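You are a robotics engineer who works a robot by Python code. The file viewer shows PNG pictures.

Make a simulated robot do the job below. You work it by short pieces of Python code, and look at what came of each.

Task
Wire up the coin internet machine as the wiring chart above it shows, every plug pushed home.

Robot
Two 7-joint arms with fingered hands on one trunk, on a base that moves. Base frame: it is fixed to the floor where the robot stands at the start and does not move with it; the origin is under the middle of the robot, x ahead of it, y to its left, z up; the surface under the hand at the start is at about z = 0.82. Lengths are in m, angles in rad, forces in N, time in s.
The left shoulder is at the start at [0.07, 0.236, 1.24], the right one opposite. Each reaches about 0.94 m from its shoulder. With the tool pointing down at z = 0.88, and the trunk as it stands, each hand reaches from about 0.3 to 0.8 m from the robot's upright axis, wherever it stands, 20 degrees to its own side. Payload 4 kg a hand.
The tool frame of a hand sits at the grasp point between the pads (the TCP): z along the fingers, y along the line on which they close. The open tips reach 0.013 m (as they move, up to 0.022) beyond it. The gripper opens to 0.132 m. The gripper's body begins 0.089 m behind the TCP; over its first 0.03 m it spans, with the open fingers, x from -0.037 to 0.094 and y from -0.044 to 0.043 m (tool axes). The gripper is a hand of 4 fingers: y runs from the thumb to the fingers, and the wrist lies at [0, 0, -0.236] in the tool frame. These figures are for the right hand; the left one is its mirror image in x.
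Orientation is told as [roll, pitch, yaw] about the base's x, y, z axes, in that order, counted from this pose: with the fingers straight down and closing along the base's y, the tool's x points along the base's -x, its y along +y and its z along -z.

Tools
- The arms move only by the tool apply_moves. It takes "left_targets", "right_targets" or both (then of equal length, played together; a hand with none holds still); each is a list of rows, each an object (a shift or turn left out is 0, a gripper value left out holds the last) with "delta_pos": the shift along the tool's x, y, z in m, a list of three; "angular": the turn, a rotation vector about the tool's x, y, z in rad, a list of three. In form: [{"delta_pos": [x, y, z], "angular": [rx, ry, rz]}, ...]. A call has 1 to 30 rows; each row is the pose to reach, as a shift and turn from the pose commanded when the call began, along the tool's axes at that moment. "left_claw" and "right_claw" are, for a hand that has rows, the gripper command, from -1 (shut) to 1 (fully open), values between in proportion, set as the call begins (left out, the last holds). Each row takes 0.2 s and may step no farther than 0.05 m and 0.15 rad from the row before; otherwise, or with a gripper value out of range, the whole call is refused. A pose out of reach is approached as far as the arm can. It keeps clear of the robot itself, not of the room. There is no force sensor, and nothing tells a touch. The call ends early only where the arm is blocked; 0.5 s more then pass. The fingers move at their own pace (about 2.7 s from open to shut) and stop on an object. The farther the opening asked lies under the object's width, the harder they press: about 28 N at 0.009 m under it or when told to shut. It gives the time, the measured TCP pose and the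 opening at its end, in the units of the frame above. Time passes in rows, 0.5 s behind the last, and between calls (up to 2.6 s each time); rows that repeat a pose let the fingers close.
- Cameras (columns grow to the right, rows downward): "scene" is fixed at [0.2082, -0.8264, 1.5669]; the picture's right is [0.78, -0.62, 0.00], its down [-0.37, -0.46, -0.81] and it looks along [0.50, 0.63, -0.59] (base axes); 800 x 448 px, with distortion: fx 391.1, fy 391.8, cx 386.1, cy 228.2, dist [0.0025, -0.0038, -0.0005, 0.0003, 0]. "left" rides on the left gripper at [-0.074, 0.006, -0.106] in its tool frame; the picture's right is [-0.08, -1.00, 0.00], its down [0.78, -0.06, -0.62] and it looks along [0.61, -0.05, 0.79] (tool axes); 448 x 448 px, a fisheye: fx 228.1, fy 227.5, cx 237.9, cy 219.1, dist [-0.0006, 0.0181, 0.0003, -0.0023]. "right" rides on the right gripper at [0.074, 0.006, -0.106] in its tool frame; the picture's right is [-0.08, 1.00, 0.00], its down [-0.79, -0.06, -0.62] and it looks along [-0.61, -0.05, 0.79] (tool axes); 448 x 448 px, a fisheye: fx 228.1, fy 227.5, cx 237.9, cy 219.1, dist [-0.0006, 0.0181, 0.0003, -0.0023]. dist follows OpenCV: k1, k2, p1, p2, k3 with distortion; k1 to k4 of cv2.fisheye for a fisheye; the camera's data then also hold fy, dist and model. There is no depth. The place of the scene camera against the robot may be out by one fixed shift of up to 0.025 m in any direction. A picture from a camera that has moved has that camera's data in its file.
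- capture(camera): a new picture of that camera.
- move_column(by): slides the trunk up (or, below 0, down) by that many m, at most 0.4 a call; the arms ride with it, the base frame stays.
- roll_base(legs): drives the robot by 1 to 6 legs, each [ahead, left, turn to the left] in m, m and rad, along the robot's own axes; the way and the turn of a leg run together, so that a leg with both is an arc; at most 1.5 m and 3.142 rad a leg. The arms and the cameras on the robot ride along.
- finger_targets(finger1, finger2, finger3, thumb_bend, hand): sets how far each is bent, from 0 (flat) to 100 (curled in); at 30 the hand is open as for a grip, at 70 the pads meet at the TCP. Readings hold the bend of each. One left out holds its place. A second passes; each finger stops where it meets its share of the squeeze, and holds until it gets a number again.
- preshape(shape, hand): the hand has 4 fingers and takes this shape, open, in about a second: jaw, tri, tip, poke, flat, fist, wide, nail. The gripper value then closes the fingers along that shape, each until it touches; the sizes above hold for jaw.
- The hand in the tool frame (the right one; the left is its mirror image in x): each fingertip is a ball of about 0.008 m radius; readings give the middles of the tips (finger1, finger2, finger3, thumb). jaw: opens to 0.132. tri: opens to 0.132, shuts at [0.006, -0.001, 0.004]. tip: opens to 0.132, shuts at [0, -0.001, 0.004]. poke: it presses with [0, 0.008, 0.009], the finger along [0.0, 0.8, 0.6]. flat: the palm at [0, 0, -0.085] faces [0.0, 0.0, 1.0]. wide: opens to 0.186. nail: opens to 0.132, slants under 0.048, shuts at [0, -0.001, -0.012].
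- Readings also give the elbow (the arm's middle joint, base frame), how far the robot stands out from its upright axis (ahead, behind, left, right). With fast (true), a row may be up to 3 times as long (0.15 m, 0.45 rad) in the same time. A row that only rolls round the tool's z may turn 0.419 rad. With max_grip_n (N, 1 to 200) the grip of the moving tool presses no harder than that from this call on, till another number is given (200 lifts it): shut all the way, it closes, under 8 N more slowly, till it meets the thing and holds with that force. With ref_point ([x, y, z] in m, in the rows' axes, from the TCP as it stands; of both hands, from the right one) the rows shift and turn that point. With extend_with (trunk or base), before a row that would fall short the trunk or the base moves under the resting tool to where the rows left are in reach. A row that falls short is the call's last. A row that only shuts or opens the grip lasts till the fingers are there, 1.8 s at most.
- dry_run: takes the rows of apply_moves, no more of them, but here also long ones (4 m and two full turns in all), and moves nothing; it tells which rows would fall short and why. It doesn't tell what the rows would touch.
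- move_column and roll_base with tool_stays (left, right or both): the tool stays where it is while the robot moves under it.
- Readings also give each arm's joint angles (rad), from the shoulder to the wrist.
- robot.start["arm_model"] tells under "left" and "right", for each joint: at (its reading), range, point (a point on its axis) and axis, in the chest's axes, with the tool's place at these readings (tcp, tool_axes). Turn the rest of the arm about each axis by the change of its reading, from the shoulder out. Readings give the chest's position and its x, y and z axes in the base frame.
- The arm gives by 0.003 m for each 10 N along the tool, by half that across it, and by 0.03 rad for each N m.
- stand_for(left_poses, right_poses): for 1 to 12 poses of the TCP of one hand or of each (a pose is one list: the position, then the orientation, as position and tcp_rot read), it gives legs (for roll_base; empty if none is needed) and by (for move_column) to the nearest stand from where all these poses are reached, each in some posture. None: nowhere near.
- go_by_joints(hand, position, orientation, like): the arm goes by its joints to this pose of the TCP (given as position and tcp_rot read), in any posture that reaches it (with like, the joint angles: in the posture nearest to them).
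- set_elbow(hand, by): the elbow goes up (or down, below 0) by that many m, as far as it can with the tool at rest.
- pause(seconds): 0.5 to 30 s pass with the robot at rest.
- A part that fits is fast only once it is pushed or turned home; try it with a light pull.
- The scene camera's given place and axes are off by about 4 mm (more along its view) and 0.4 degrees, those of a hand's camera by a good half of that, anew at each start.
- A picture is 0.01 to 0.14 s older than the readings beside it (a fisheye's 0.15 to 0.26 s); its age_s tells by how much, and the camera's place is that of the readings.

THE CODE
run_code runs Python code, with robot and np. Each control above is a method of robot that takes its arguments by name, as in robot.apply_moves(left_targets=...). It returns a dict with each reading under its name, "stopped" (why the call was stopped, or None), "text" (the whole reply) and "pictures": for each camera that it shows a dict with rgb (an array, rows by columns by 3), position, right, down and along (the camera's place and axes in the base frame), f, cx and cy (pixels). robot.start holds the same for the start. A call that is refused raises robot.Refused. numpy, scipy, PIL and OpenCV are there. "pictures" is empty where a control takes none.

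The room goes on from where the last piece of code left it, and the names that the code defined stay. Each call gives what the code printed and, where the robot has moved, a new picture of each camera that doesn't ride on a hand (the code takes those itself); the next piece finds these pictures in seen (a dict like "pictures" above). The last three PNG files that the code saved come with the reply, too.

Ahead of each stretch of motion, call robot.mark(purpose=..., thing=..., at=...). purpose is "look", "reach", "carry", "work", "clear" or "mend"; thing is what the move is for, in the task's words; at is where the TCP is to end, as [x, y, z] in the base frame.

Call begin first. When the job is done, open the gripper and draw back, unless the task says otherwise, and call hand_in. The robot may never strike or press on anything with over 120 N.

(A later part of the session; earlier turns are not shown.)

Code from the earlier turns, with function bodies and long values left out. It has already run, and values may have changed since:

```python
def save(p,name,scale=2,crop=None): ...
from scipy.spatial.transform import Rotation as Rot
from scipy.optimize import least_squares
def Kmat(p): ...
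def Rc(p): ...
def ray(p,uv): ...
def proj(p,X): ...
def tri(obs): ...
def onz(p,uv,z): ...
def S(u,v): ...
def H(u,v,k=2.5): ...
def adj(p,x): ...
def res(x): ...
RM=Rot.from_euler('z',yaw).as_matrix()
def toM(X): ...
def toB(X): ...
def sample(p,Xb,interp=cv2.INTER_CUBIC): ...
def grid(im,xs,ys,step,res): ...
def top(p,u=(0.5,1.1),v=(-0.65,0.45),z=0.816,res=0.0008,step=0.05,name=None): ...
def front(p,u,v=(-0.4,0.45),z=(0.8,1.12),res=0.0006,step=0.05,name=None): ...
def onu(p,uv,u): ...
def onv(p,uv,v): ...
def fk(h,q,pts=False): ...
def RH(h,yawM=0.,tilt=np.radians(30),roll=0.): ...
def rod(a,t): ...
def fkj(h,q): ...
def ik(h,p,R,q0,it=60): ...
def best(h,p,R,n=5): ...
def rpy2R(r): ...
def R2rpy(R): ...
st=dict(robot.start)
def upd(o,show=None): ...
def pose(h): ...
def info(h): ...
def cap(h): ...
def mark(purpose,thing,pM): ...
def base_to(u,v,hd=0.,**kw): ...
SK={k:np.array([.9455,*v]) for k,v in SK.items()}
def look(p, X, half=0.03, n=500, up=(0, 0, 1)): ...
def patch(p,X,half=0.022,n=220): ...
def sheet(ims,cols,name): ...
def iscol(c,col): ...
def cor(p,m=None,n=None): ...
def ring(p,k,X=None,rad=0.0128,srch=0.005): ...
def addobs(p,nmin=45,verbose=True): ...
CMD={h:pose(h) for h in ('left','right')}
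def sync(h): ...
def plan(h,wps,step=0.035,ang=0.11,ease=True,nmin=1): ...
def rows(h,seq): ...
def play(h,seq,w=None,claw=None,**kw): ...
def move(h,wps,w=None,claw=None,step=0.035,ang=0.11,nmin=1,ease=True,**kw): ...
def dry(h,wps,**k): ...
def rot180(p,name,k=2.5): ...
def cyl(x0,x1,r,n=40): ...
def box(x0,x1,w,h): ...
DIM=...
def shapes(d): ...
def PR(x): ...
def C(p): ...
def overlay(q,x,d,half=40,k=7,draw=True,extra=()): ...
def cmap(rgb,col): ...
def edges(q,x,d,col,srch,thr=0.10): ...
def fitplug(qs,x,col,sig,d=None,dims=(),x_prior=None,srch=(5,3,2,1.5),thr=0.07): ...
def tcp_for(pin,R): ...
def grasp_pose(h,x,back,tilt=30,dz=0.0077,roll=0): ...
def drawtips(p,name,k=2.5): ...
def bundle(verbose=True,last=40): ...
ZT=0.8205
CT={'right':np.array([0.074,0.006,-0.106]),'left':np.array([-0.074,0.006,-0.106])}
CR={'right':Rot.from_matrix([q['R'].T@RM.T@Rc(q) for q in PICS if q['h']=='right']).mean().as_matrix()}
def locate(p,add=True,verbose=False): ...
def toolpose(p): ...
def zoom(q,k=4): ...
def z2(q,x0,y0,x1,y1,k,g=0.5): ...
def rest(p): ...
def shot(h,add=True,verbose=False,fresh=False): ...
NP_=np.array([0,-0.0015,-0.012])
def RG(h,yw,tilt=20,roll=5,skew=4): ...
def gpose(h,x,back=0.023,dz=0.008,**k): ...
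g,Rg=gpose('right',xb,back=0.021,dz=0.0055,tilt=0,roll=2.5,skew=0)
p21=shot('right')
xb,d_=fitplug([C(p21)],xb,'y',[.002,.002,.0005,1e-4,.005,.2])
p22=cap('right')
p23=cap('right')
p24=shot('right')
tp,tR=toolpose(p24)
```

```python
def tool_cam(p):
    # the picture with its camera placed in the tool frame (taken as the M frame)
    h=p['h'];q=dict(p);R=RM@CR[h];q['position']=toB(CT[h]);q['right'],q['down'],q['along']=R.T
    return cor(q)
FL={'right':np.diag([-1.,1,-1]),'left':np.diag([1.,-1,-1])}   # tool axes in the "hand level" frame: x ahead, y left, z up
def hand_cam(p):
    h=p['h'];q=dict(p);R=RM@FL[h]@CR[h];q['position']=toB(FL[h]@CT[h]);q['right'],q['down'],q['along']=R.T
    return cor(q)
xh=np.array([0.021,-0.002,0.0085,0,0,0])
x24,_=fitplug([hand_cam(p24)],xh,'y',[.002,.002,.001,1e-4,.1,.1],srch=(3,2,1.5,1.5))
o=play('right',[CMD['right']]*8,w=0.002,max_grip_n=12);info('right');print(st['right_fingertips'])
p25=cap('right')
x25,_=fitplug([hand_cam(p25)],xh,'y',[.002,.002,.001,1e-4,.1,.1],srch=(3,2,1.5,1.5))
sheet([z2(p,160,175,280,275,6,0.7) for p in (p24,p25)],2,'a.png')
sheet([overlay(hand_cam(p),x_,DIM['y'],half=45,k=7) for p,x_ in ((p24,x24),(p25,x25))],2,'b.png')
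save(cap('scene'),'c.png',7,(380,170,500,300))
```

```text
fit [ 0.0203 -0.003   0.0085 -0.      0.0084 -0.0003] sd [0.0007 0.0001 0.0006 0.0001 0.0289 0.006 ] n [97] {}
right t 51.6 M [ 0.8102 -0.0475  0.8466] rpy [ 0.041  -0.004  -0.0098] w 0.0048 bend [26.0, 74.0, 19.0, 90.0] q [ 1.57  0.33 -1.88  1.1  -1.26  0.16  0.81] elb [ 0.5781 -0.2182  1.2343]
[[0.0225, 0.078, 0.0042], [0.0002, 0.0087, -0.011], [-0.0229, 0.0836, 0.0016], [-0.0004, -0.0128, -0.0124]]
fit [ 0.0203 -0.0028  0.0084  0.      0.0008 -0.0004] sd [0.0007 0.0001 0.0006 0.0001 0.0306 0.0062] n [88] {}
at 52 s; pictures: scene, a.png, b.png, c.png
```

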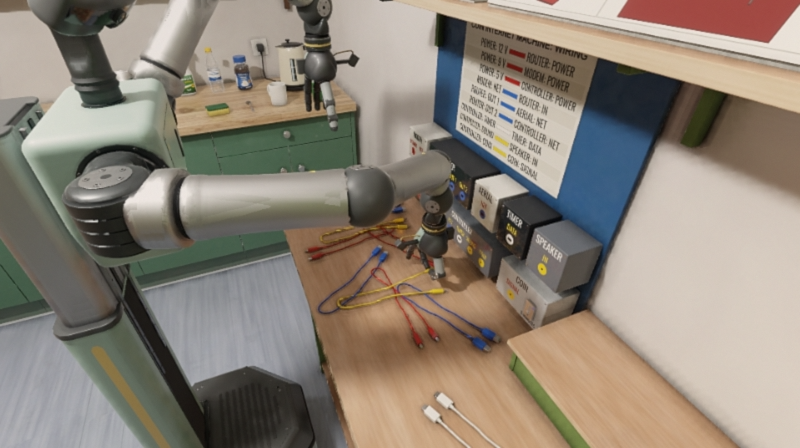

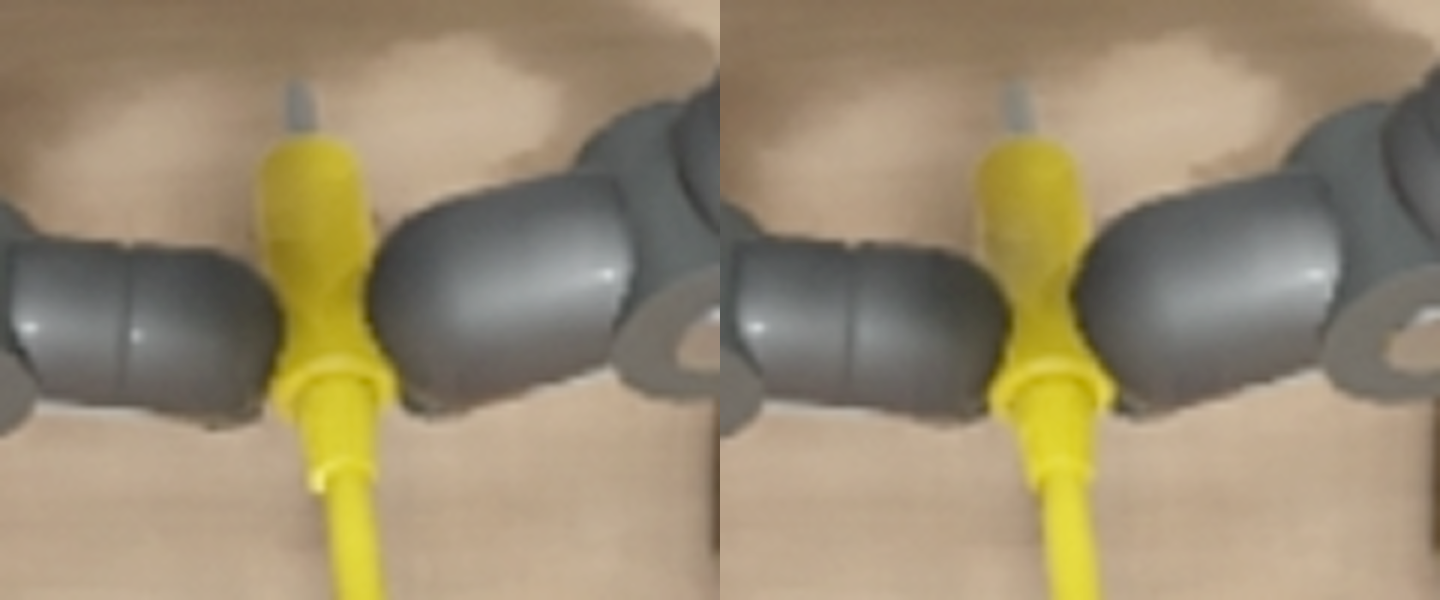

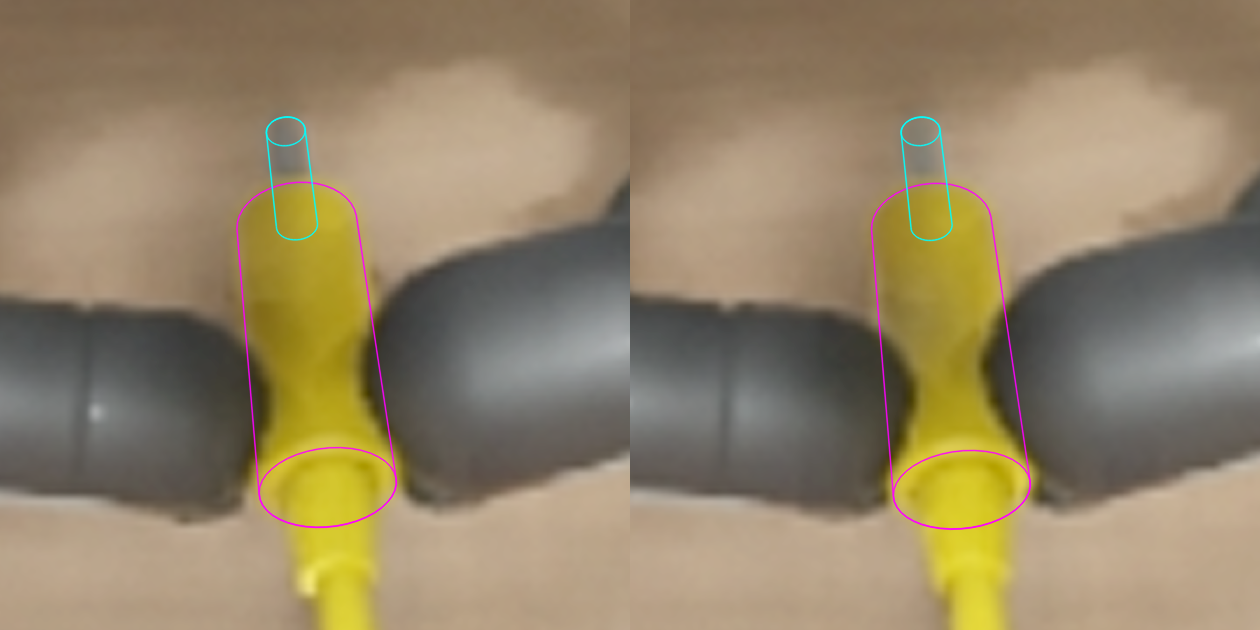

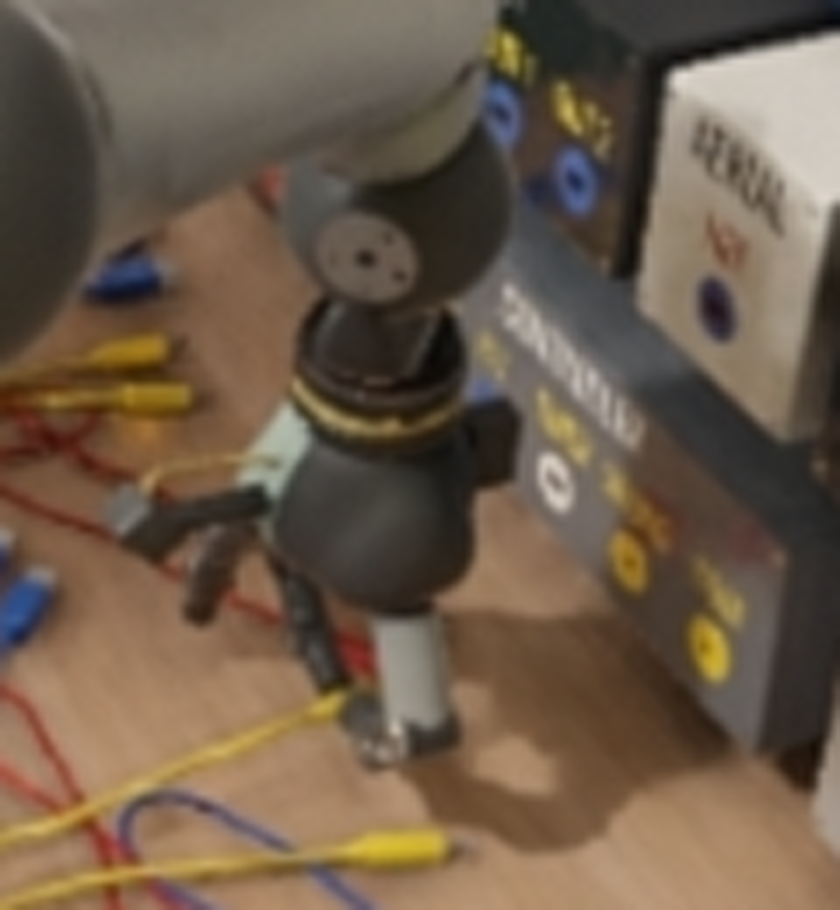

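```python
o=upd(robot.finger_targets(hand='right',finger1=0,finger3=0));info('right');print(st['right_fingertips'])
p26=cap('right')
x26,_=fitplug([hand_cam(p26)],xh,'y',[.002,.002,.001,1e-4,.1,.1],srch=(3,2,1.5,1.5))
sheet([z2(p,160,175,280,275,6,0.7) for p in (p25,p26)],2,'a.png')
```

```text
right t 52.6 M [ 0.8102 -0.0476  0.8466] rpy [ 0.041  -0.004  -0.0098] w 0.0973 bend [8.0, 74.0, 21.0, 90.0] q [ 1.57  0.33 -1.88  1.1  -1.26  0.16  0.81] elb [ 0.5781 -0.2182  1.2343]
[[0.0235, 0.0967, -0.007], [0.0002, 0.0087, -0.011], [-0.0227, 0.0812, 0.0033], [-0.0004, -0.0128, -0.0124]]
fit [ 0.0203 -0.0028  0.0084 -0.     -0.0025 -0.0003] sd [0.0007 0.0001 0.0006 0.0001 0.0314 0.0063] n [88] {}
at 53 s; pictures: scene, a.png
```

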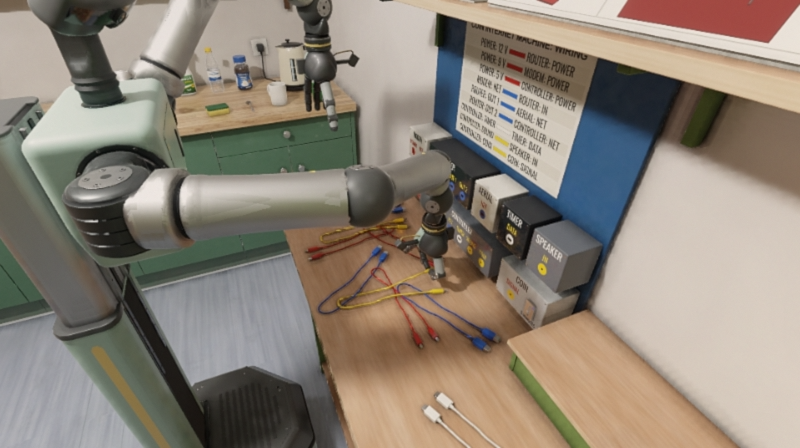

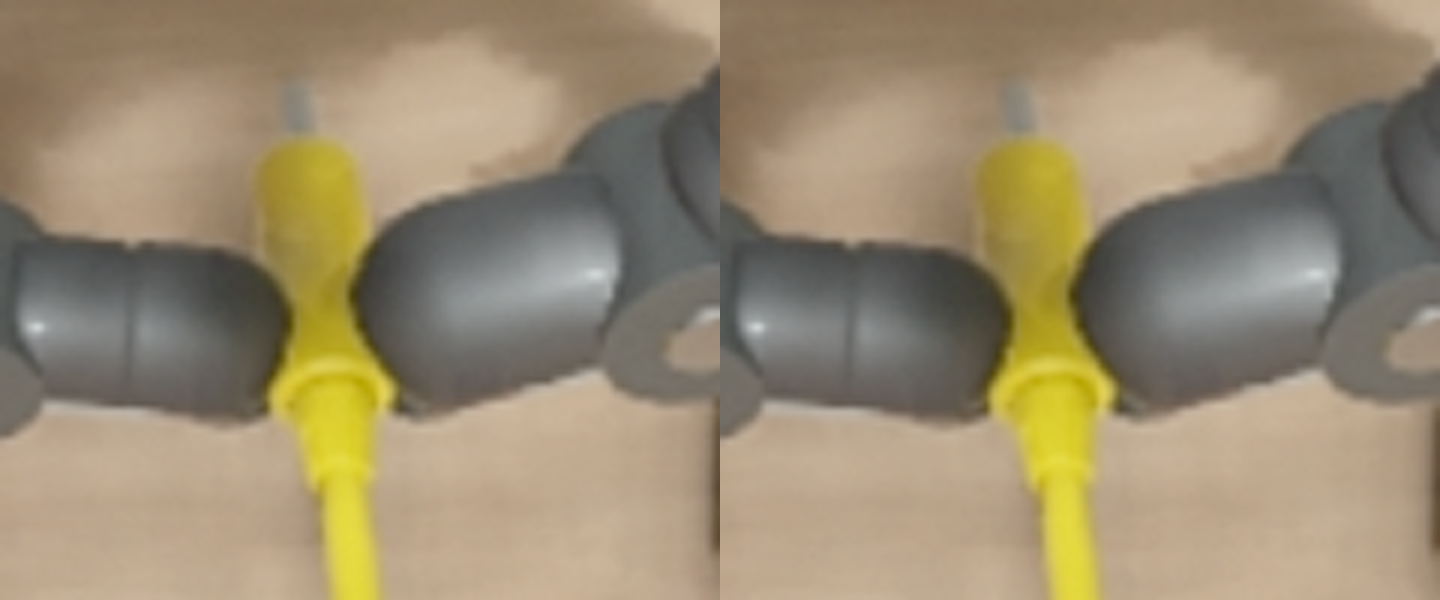

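```python
def tips_now(h):
    o=robot.dry_run(**{h+'_targets':[{'delta_pos':[0,0,0]}]});T=[v for k,v in o.items() if 'fingertips' in k][0]
    return toM(np.array(T))
T=tips_now('right');print(T,(T-CMD['right'][0])@CMD['right'][1])
p27=shot('right');rot180(p27,'a.png',2)
```

```text
[[ 0.7901  0.049   0.856 ]
 [ 0.8117 -0.0395  0.856 ]
 [ 0.8362  0.0328  0.846 ]
 [ 0.8116 -0.0613  0.858 ]] [[ 0.0242  0.0977 -0.0057]
 [ 0.0016  0.0096 -0.0095]
 [-0.022   0.0816  0.0036]
 [ 0.0015 -0.0121 -0.0125]]
at 53 s; pictures: scene, a.png
```

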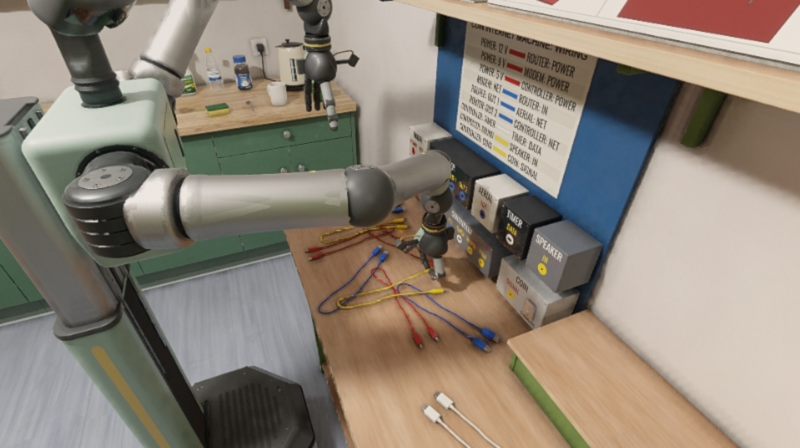

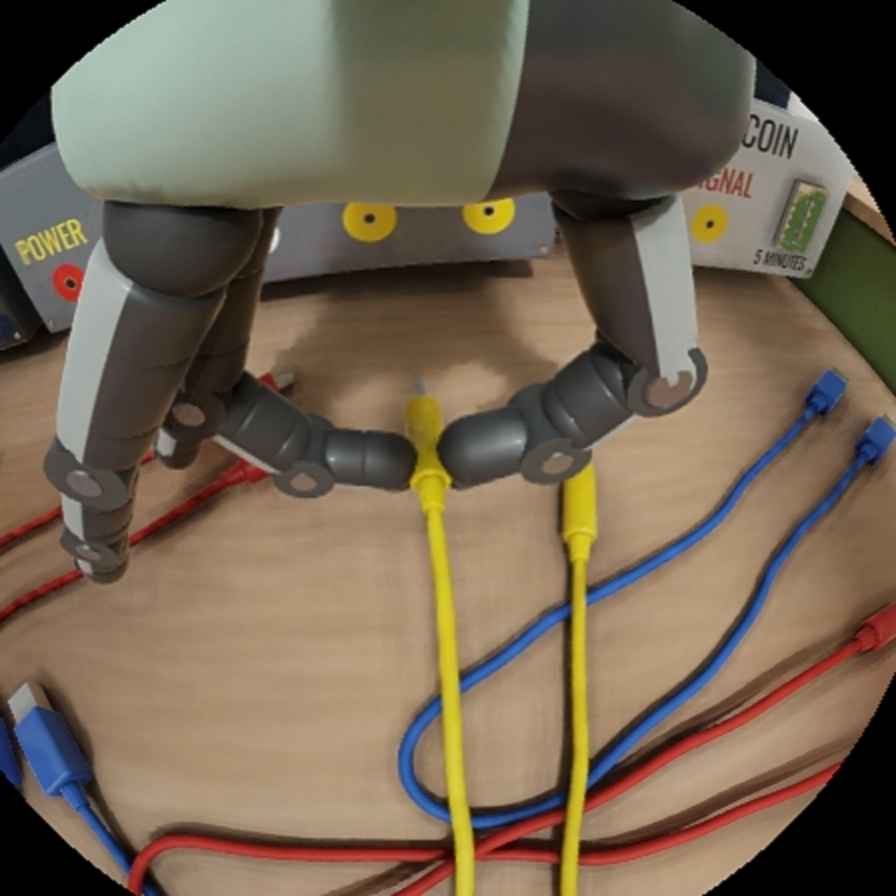

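```python
o=upd(robot.finger_targets(hand='right',finger1=0,finger3=0));info('right');print(st['right_fingertips']);print(o['text'][:300])
```

```text
right t 53.5 M [ 0.8102 -0.0476  0.8466] rpy [ 0.041  -0.004  -0.0098] w 0.1023 bend [1.0, 74.0, 25.0, 90.0] q [ 1.57  0.33 -1.88  1.1  -1.26  0.16  0.81] elb [ 0.5781 -0.2182  1.2343]
[[0.0228, 0.1016, -0.0107], [0.0002, 0.0087, -0.011], [-0.0227, 0.0771, 0.0045], [-0.0004, -0.0128, -0.0124]]
t: 53.5
left_position: [0.6747, 0.0387, 1.2077]
left_tcp_rot: [0.0, 0.003, -0.27]
left_grip_width: 0.1316
left_shape: jaw
left_bend: [30.0, 30.0, 30.0, 30.0]
left_fingertips: [[-0.0231, 0.0747, 0.0048], [0.0006, 0.0735, 0.0049], [0.023, 0.0739, 0.005], [-0.0007, -0.0759, 0.004]]
left_joint angles: [
at 54 s; pictures: scene
```

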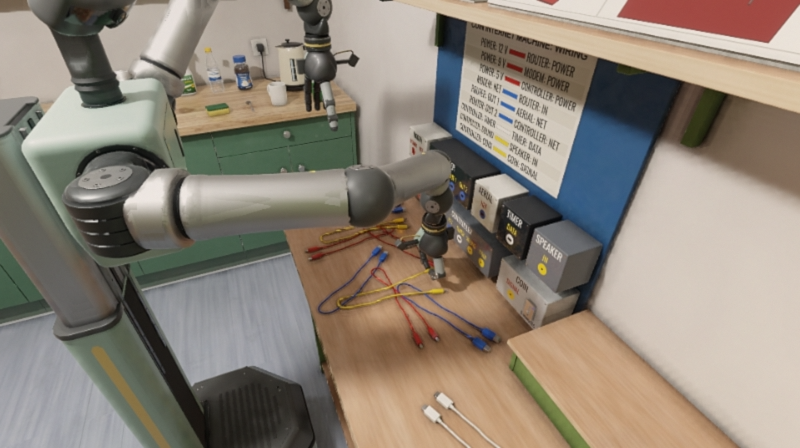

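```python
T=tips_now('right');print((T-CMD['right'][0])@CMD['right'][1])
o=upd(robot.pause(seconds=1.0));info('right');print(st['right_fingertips'])
p28=cap('right');pl=cap('left')
sheet([z2(p,10,100,200,310,4,0.7) for p in (p25,p27,p28)],3,'a.png');save(pl,'b.png',6,(320,0,448,140))
```

```text
[[ 0.0246  0.103  -0.0094]
 [ 0.0016  0.0096 -0.0095]
 [-0.021   0.0781  0.0065]
 [ 0.0015 -0.0121 -0.0125]]
right t 54.5 M [ 0.8102 -0.0476  0.8466] rpy [ 0.041  -0.004  -0.0098] w 0.1013 bend [2.0, 74.0, 25.0, 90.0] q [ 1.57  0.33 -1.88  1.1  -1.26  0.16  0.81] elb [ 0.5781 -0.2182  1.2343]
[[0.0229, 0.1018, -0.0103], [0.0002, 0.0087, -0.011], [-0.0224, 0.0758, 0.0056], [-0.0004, -0.0128, -0.0124]]
at 55 s; pictures: scene, b.png
```

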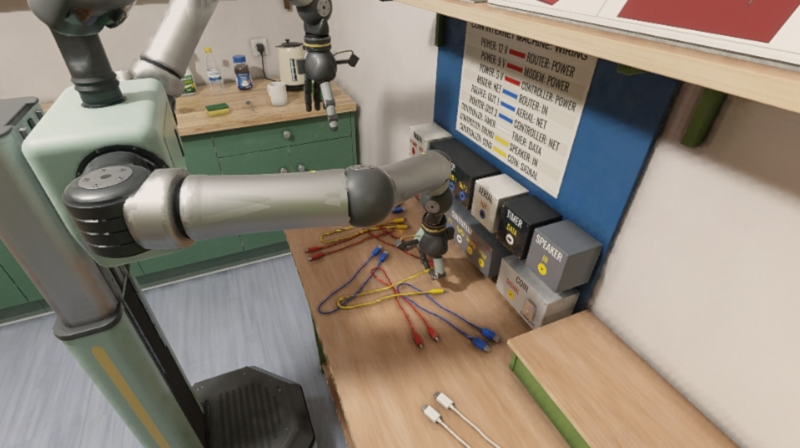

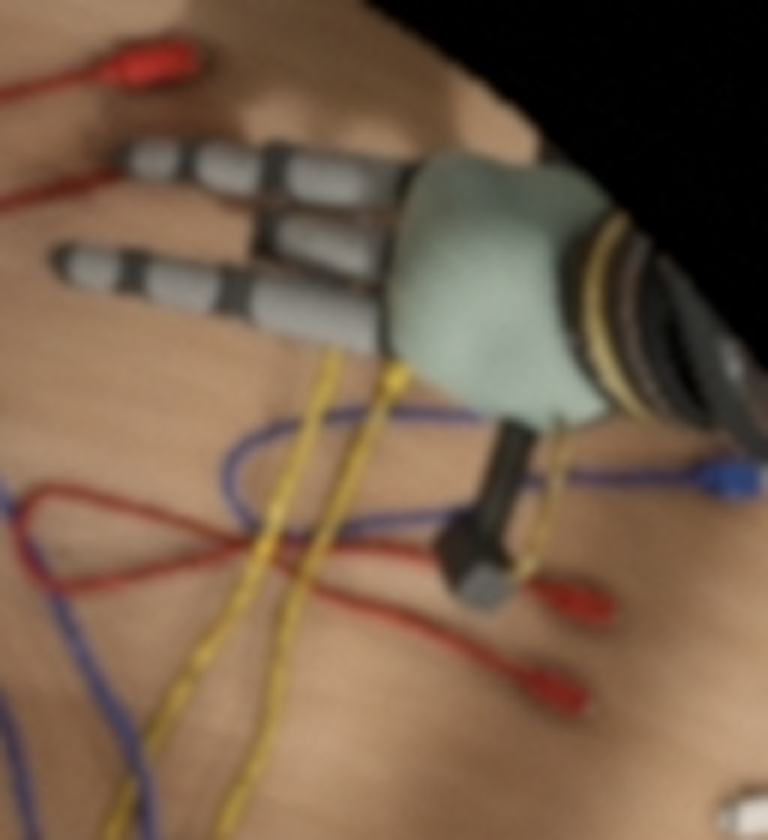

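```python
o=move('right',[(CMD['right'][0]+[0,0,0.015],None)],step=0.008);info('right')
o=upd(robot.finger_targets(hand='right',finger3=0));info('right');print(st['right_fingertips'])
p28=cap('right');rot180(p28,'a.png',2)
```

```text
right t 55.7 M [ 0.8105 -0.0483  0.8602] rpy [ 0.041  -0.004  -0.0098] w 0.1013 bend [2.0, 74.0, 25.0, 90.0] q [ 1.61  0.33 -1.92  1.13 -1.25  0.2   0.84] elb [ 0.5784 -0.216   1.2491]
right t 56.7 M [ 0.8105 -0.0481  0.86  ] rpy [ 0.041  -0.004  -0.0098] w 0.1034 bend [1.0, 74.0, 29.0, 90.0] q [ 1.61  0.33 -1.92  1.13 -1.25  0.2   0.84] elb [ 0.5784 -0.216   1.2491]
[[0.0238, 0.103, -0.0126], [0.0002, 0.0087, -0.011], [-0.0234, 0.0718, 0.0084], [-0.0004, -0.0128, -0.0124]]
at 57 s; pictures: scene, a.png
```

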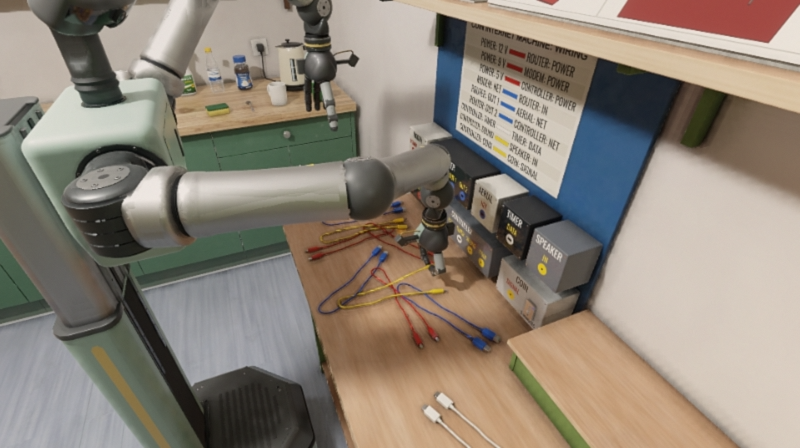

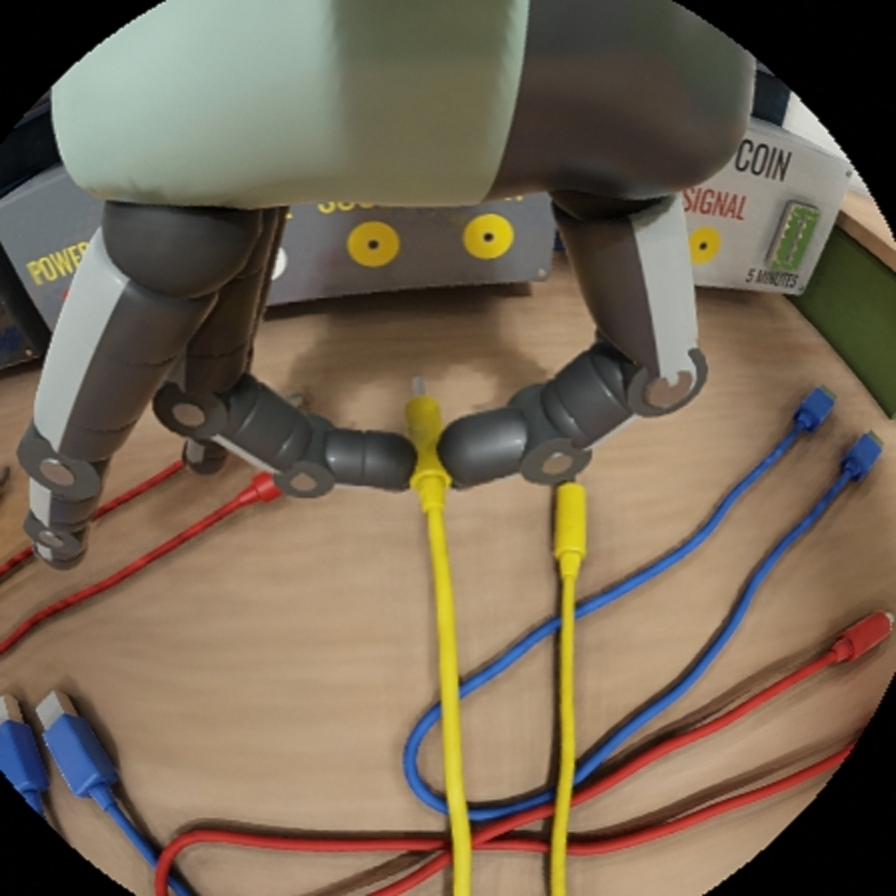

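```python
R1=RH('right',-0.01,np.radians(24),np.radians(8))
pinc=np.array([0.812,-0.050,ZT+0.030])
mark('work','yellow cable plug',pinc-R1@NP_-[0,0,0.022])
o=move('right',[(pinc-R1@NP_,R1)],w=0.002,max_grip_n=5,ang=0.08);info('right');print(st['right_fingertips'])
o=upd(robot.finger_targets(hand='right',finger1=0,finger3=0));info('right');print(st['right_fingertips'])
p29=cap('right');rot180(p29,'a.png',2)
x29,_=fitplug([hand_cam(p29)],xh,'y',[.002,.002,.001,1e-4,.1,.1],srch=(3,2,1.5,1.5))
```

```text
right t 58.5 M [ 0.8149 -0.0465  0.8384] rpy [ 0.15   -0.417  -0.0728] w 0.005 bend [13.0, 74.0, 22.0, 89.0] q [ 1.54  0.61 -1.91  1.62 -0.87 -0.33  0.99] elb [ 0.5442 -0.3086  1.2246]
[[0.0232, 0.0902, -0.0022], [0.0002, 0.0087, -0.011], [-0.0231, 0.0832, 0.0008], [0.0, -0.0139, -0.0135]]
right t 59.4 M [ 0.8151 -0.0467  0.8385] rpy [ 0.15   -0.415  -0.0728] w 0.0919 bend [13.0, 74.0, 12.0, 89.0] q [ 1.54  0.61 -1.91  1.62 -0.87 -0.33  0.99] elb [ 0.542  -0.3086  1.2251]
[[0.0232, 0.0902, -0.0022], [0.0002, 0.0087, -0.011], [-0.0223, 0.0921, -0.0039], [0.0, -0.0139, -0.0135]]
fit [ 0.0196 -0.0029  0.0075  0.      0.0466 -0.0028] sd [0.0007 0.0001 0.0006 0.0001 0.0277 0.0063] n [87] {}
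at 59 s; pictures: scene, a.png
```

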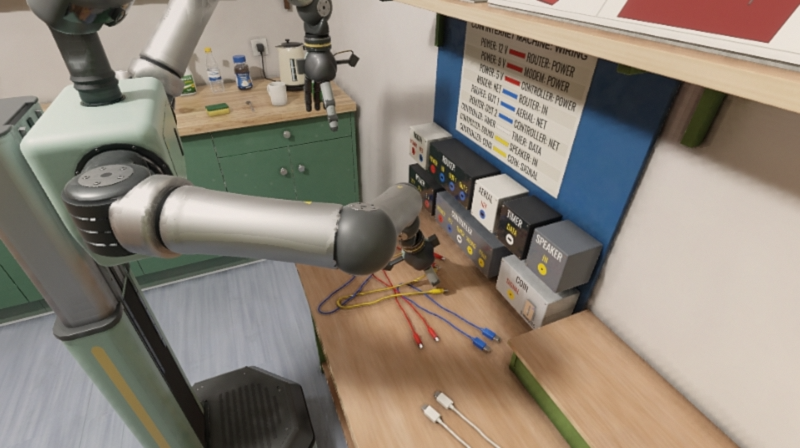

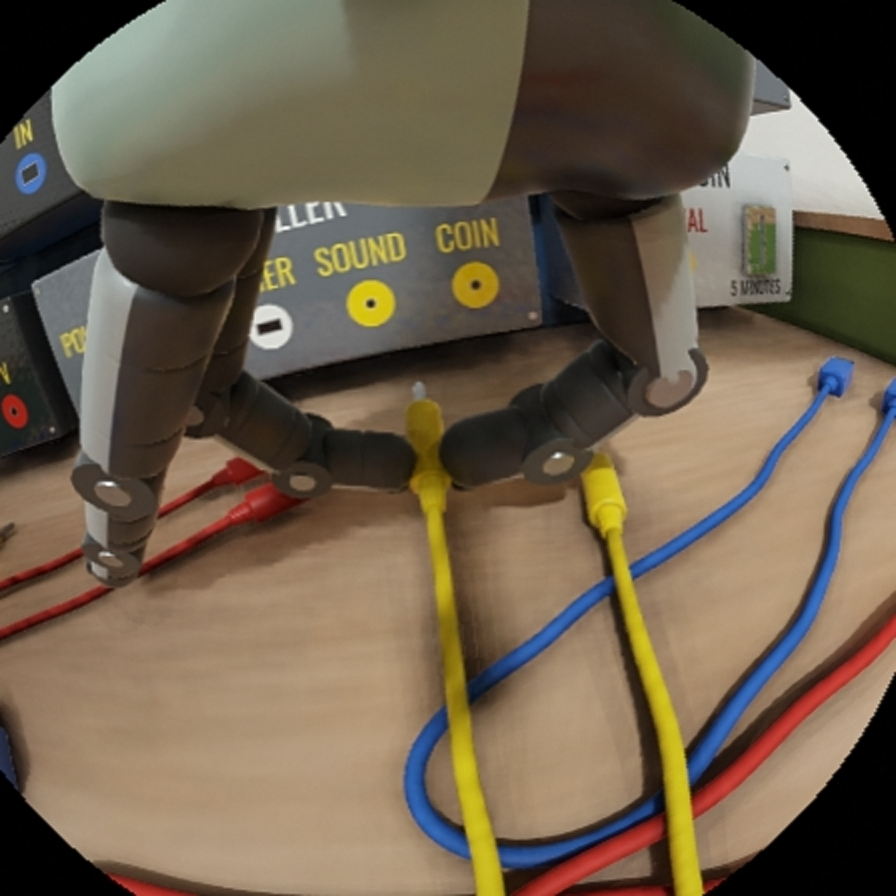

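```python
R2=RH('right',-0.01,np.radians(30),np.radians(8))
pinc=np.array([0.812,-0.050,ZT+0.0075])
o=move('right',[(pinc-R2@NP_+[0,0,0.006],R2),(pinc-R2@NP_,R2)],step=0.005,ang=0.05);info('right');print(st['right_fingertips'])
```

```text
right t 61.1 M [ 0.8179 -0.0458  0.8218] rpy [ 0.167  -0.523  -0.0988] w 0.0948 bend [10.0, 74.0, 9.0, 90.0] q [ 1.48  0.63 -1.93  1.66 -0.74 -0.48  0.95] elb [ 0.534  -0.3152  1.209 ]
[[0.0232, 0.0927, -0.0043], [0.0002, 0.0087, -0.011], [-0.0227, 0.0936, -0.0058], [0.0, -0.0139, -0.0135]]
at 61 s; pictures: scene
```

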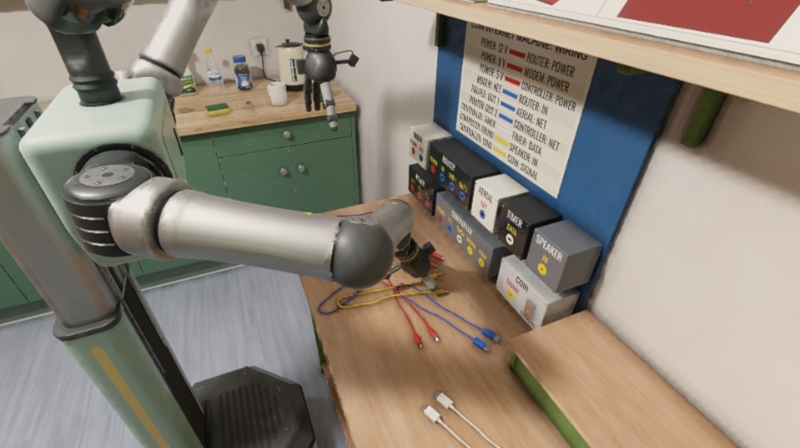

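```python
p30=shot('right');tp,tR=toolpose(p30);print(tp,CMD['right'][0],R2rpy(tR),[ round((tp+tR@t)[2]-ZT,4) for t in np.array(st['right_fingertips'])])
sheet([z2(p,160,175,280,275,6,0.7) for p in (p29,p30)],2,'a.png')
```

```text
[ 0.8192 -0.048   0.8214] [ 0.818  -0.0471  0.8179] [ 0.1604 -0.5233 -0.0956] [np.float64(0.0058), np.float64(0.0114), np.float64(0.0302), np.float64(0.0105)]
at 61 s; pictures: a.png
```

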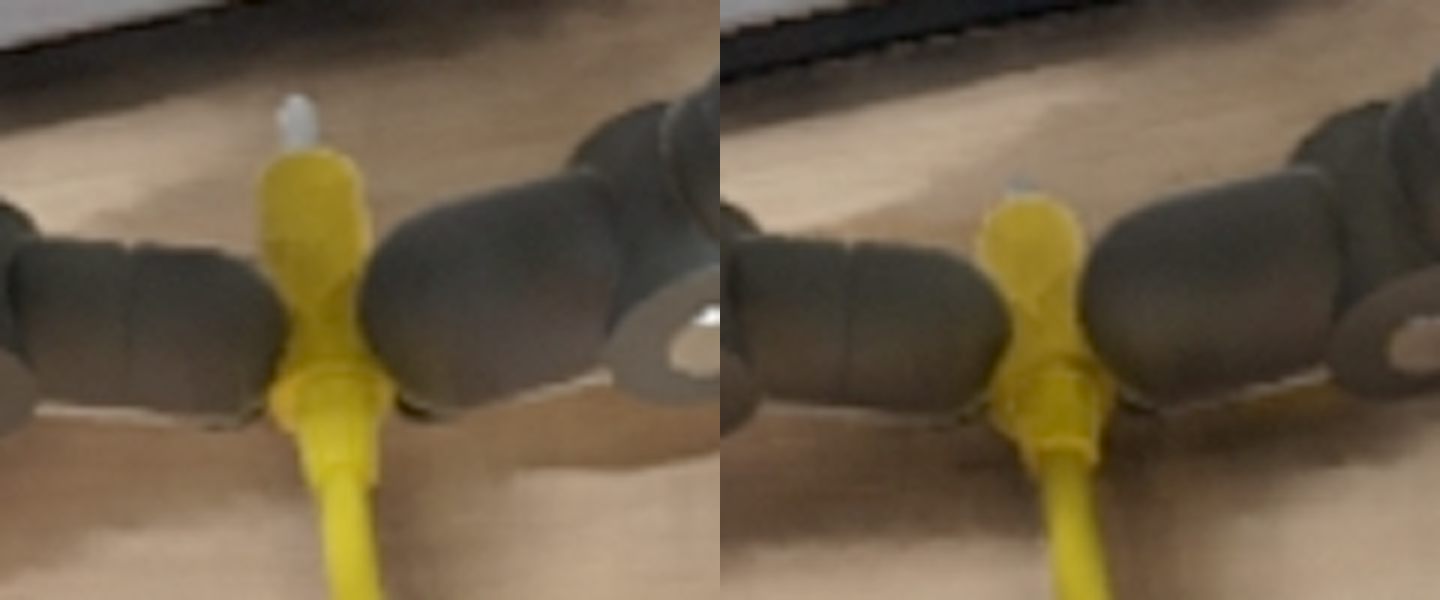

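```python
def fith(p,col,pitch=0.35,back=0.020,x0=None,d=None,sigp=0.15):
    # plug pose in the hand-level frame; its axis is tied to the pinch point
    q=hand_cam(p);d=dict(DIM[col] if d is None else d)
    c0=np.array([0,-0.0025 if p['h']=='right' else 0.0025,0.008])
    x=np.r_[c0+Rot.from_euler('y',pitch).apply([back,0,0]),0,pitch,0] if x0 is None else np.array(x0)
    for s_ in (5,3,2,1.5,1.5):
        e=edges(q,x,d,col,s_,0.07)
        def f(z):
            r=((proj(q,toB(e[0]@PR(z).T+z[:3]))-e[1])*e[2]).sum(1)/0.6;r=np.sign(r)*np.sqrt(np.log1p(r*r))
            ax=PR(z)[:,0];t=(c0-z[:3])@ax;dv=z[:3]+t*ax-c0
            return np.r_[r,dv[1]/0.002,np.hypot(dv[0],dv[2])*np.sign(dv[2])/0.0008,(t+back)/0.003,z[3]/(1e-4 if d['round'] else 0.1),(z[4]-pitch)/sigp,z[5]/0.15]
        so=least_squares(f,x,x_scale=[.001]*3+[.03]*3);x=so.x
    sd=np.sqrt(np.diag(np.linalg.inv(so.jac.T@so.jac)));ax=PR(x)[:,0];t=(c0-x[:3])@ax
    print('in hand',x,'deg',np.degrees(x[3:]).round(1),'sd',sd,'back %.4f'%-t,'at pinch',x[:3]+t*ax,'n',len(e[0]))
    return x
x30=fith(p30,'y')
mark('carry','yellow cable plug',CMD['right'][0]+[0,0,0.04])
o=move('right',[(CMD['right'][0]+[0,0,0.04],None)],step=0.01);info('right');print(st['right_fingertips'])
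p31=cap('right');x31=fith(p31,'y')
sheet([overlay(hand_cam(p),x_,DIM['y'],half=40,k=7) for p,x_ in ((p30,x30),(p31,x31))],2,'b.png')
sheet([z2(p,160,175,280,275,6,0.7) for p in (p30,p31)],2,'a.png')
```

```text
in hand [ 0.0177 -0.0028  0.0014  0.      0.3221 -0.0036] deg [ 0.  18.5 -0.2] sd [0.0007 0.0001 0.0007 0.0001 0.0136 0.0053] back 0.0189 at pinch [-0.0002 -0.0028  0.0074] n 80
right t 62.7 M [ 0.816  -0.0466  0.8568] rpy [ 0.158  -0.519  -0.0918] w 0.0994 bend [6.0, 74.0, 10.0, 89.0] q [ 1.56  0.65 -1.91  1.72 -0.84 -0.46  1.01] elb [ 0.5376 -0.3195  1.2299]
[[0.0232, 0.0979, -0.0078], [0.0002, 0.008, -0.0105], [-0.0227, 0.0936, -0.0058], [0.0003, -0.0134, -0.0108]]
in hand [ 0.0155 -0.0033  0.0028 -0.      0.3052 -0.0054] deg [-0.  17.5 -0.3] sd [0.0006 0.0001 0.0006 0.0001 0.0149 0.0053] back 0.0163 at pinch [-0.0001 -0.0032  0.0078] n 68
at 63 s; pictures: scene, b.png, a.png
```

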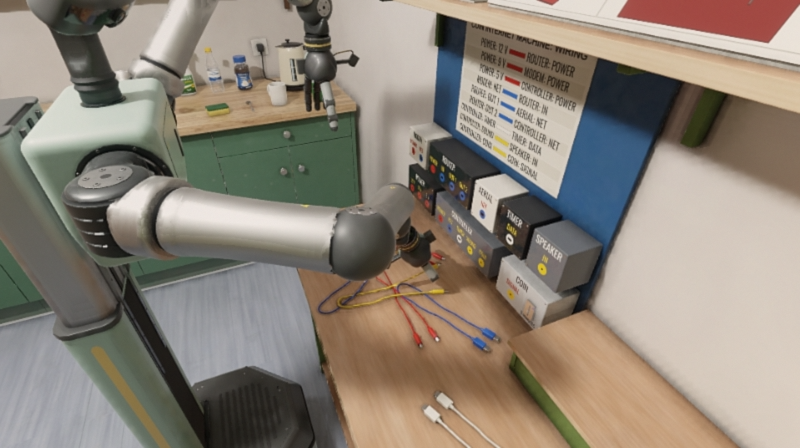

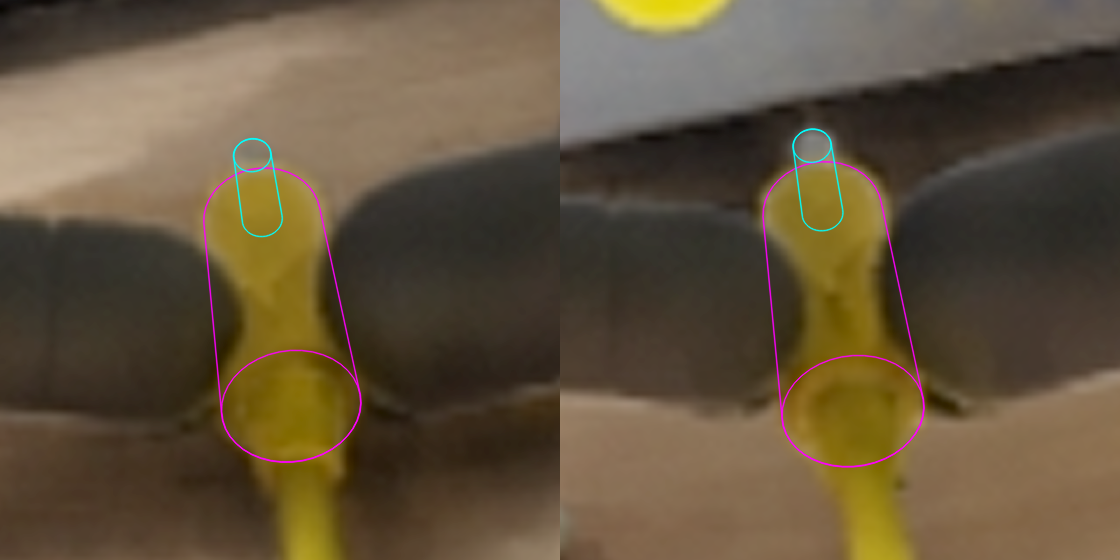

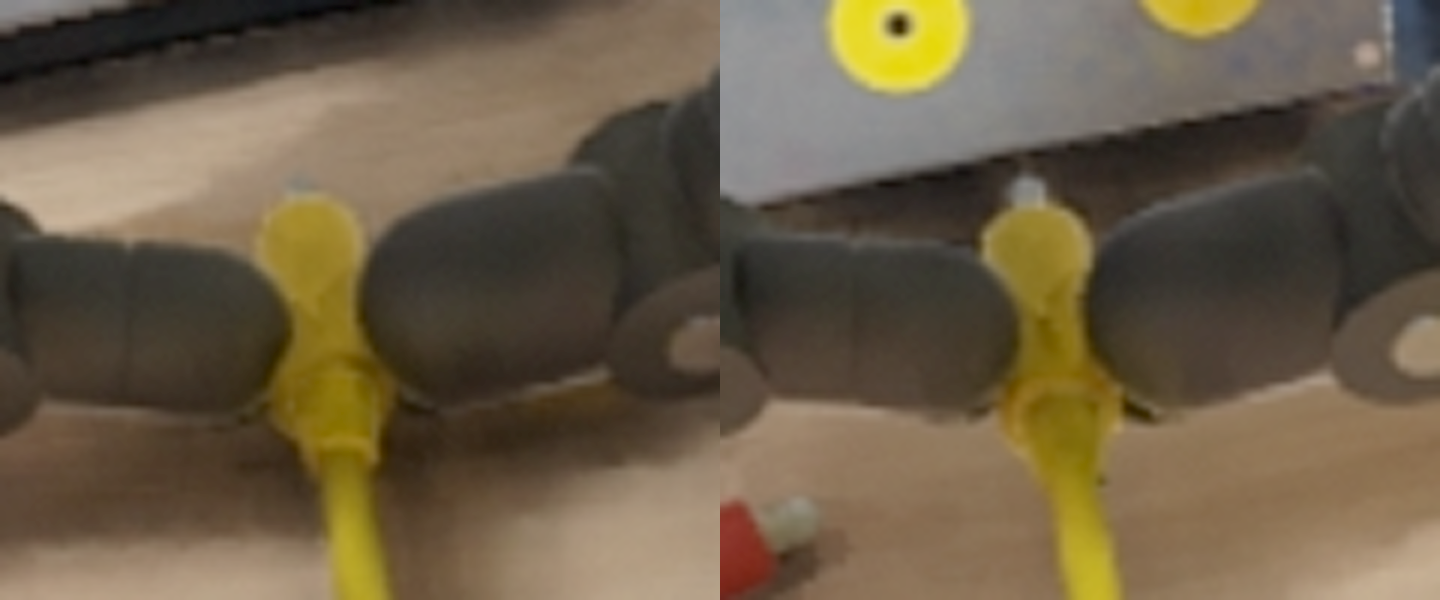

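```python
def fith(p,col,pitch=0.35,back=0.020,x0=None,d=None,sigp=0.15,zc=None,quiet=False,sigb=0.003):
    q=hand_cam(p);d=dict(DIM[col] if d is None else d)
    tp=p['tips'];zc=-(tp[1][2]+tp[3][2])/2-0.0042 if zc is None else zc
    c0=np.array([0,-0.0025 if p['h']=='right' else 0.0025,zc])
    x=np.r_[c0+Rot.from_euler('y',pitch).apply([back,0,0]),0,pitch,0] if x0 is None else np.array(x0)
    for s_ in ((5,3,2,1.5,1.5) if x0 is None else (3,2,1.5,1.5)):
        e=edges(q,x,d,col,s_,0.07)
        def f(z):
            r=((proj(q,toB(e[0]@PR(z).T+z[:3]))-e[1])*e[2]).sum(1)/0.6;r=np.sign(r)*np.sqrt(np.log1p(r*r))
            ax=PR(z)[:,0];t=(c0-z[:3])@ax;dv=z[:3]+t*ax-c0
            return np.r_[r,dv[1]/0.002,np.hypot(dv[0],dv[2])*np.sign(dv[2])/0.0008,(t+back)/sigb,z[3]/(1e-4 if d['round'] else 0.1),(z[4]-pitch)/sigp,z[5]/0.15]
        so=least_squares(f,x,x_scale=[.001]*3+[.03]*3);x=so.x
    sd=np.sqrt(np.diag(np.linalg.inv(so.jac.T@so.jac)));ax=PR(x)[:,0];t=(c0-x[:3])@ax
    if not quiet:print('in hand',x[:3],'deg',np.degrees(x[3:]).round(1),'sd',sd,'back %.4f'%-t,'at pinch',x[:3]+t*ax,'n',len(e[0]))
    return x
def tool_for(h,xh,col,tip,rpy_deg=(0,0,0),Lm=None):
    # tool pose that puts the pin's tip at `tip` with the plug turned by roll,pitch,yaw (M frame)
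    Rp=Rot.from_euler('xyz',np.radians(rpy_deg)).as_matrix();Rl=Rp@PR(xh).T
    th=xh[:3]+PR(xh)@[DIM[col]['Lm'] if Lm is None else Lm,0,0]
    return np.array(tip)-Rl@th,Rl@FL[h]
def plug_world(p,xh):
    tp,tR=toolpose(p);Rl=tR@FL[p['h']].T
    return np.r_[tp+Rl@xh[:3],Rot.from_matrix(Rl@PR(xh)).as_euler('xyz')]
p32=shot('right');x32=fith(p32,'y',0.3,0.019)
pt,Rt=tool_for('right',x32,'y',SK['coin']-[0.012,0,0],(0,-4,5));print(pt,R2rpy(Rt))
mark('carry','yellow cable plug',pt)
o=move('right',[([0.835,-0.12,0.885],None),(pt-[0.02,-0.005,-0.004],Rt),(pt,Rt)],step=0.025);info('right');print(st['right_fingertips'])
```

```text
in hand [ 0.0167 -0.0033  0.0016] deg [-0.  16.3 -0.2] sd [0.0008 0.0001 0.0008 0.0001 0.0179 0.0057] back 0.0174 at pinch [-0.     -0.0033  0.0064] n 70
[ 0.9016 -0.2179  0.8646] [-0.001  -0.3535  0.0901]
right t 65.1 M [ 0.9008 -0.2175  0.8636] rpy [-0.006  -0.355   0.0882] w 0.0995 bend [6.0, 75.0, 10.0, 89.0] q [ 1.64  0.64 -2.01  1.17 -0.9   0.03  0.5 ] elb [ 0.5356 -0.3206  1.2498]
[[0.0232, 0.0979, -0.0078], [0.0002, 0.008, -0.0105], [-0.0227, 0.0936, -0.0058], [0.0003, -0.0134, -0.0108]]
at 65 s; pictures: scene
```

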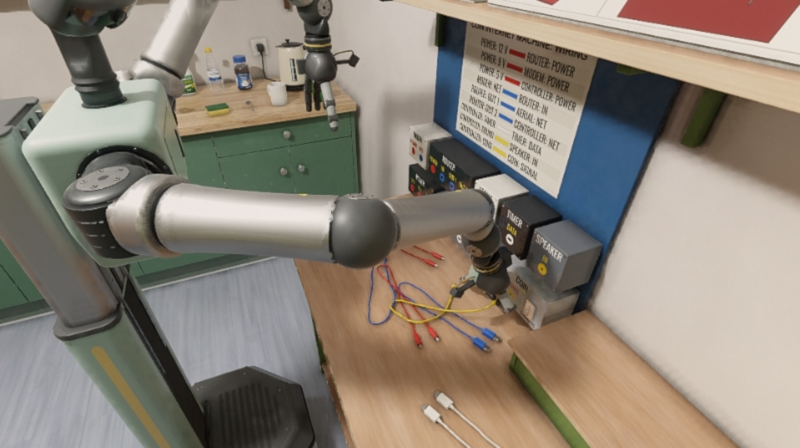

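```python
def circ(k,r):
    a=np.linspace(0,2*np.pi,60);return SK[k]+np.c_[0*a,r*np.cos(a),r*np.sin(a)]
p33=shot('right',verbose=True);x33=fith(p33,'y',0.3,0.019);xw=plug_world(p33,x33)
print('tip-socket',xw[:3]+PR(xw)@[DIM['y']['Lm'],0,0]-SK['coin'],np.degrees(xw[3:]),toolpose(p33)[0]-CMD['right'][0])
sheet([overlay(C(p33),xw,DIM['y'],half=45,k=8,draw=dr,extra=[circ('coin',0.012),circ('coin',0.002)] if dr else []) for dr in (False,True)],2,'a.png');rot180(p33,'b.png',2)
save(cap('scene'),'c.png',7,(440,220,560,350))
```

```text
rings [('cSND', 51, np.float64(0.012)), ('coin', 54, np.float64(0.0119))] n [-0. -0. -0. -0.  0.  0.]
in hand [ 0.0167 -0.0034  0.0021] deg [ 0.  13.8 -0.4] sd [0.0006 0.0001 0.0006 0.0001 0.0177 0.0055] back 0.0173 at pinch [-0.0001 -0.0033  0.0062] n 61
tip-socket [-0.0107 -0.0004  0.0014] [-0.1718 -6.5906  4.5228] [ 0.0015 -0.0002  0.0003]
at 65 s; pictures: a.png, b.png, c.png
```

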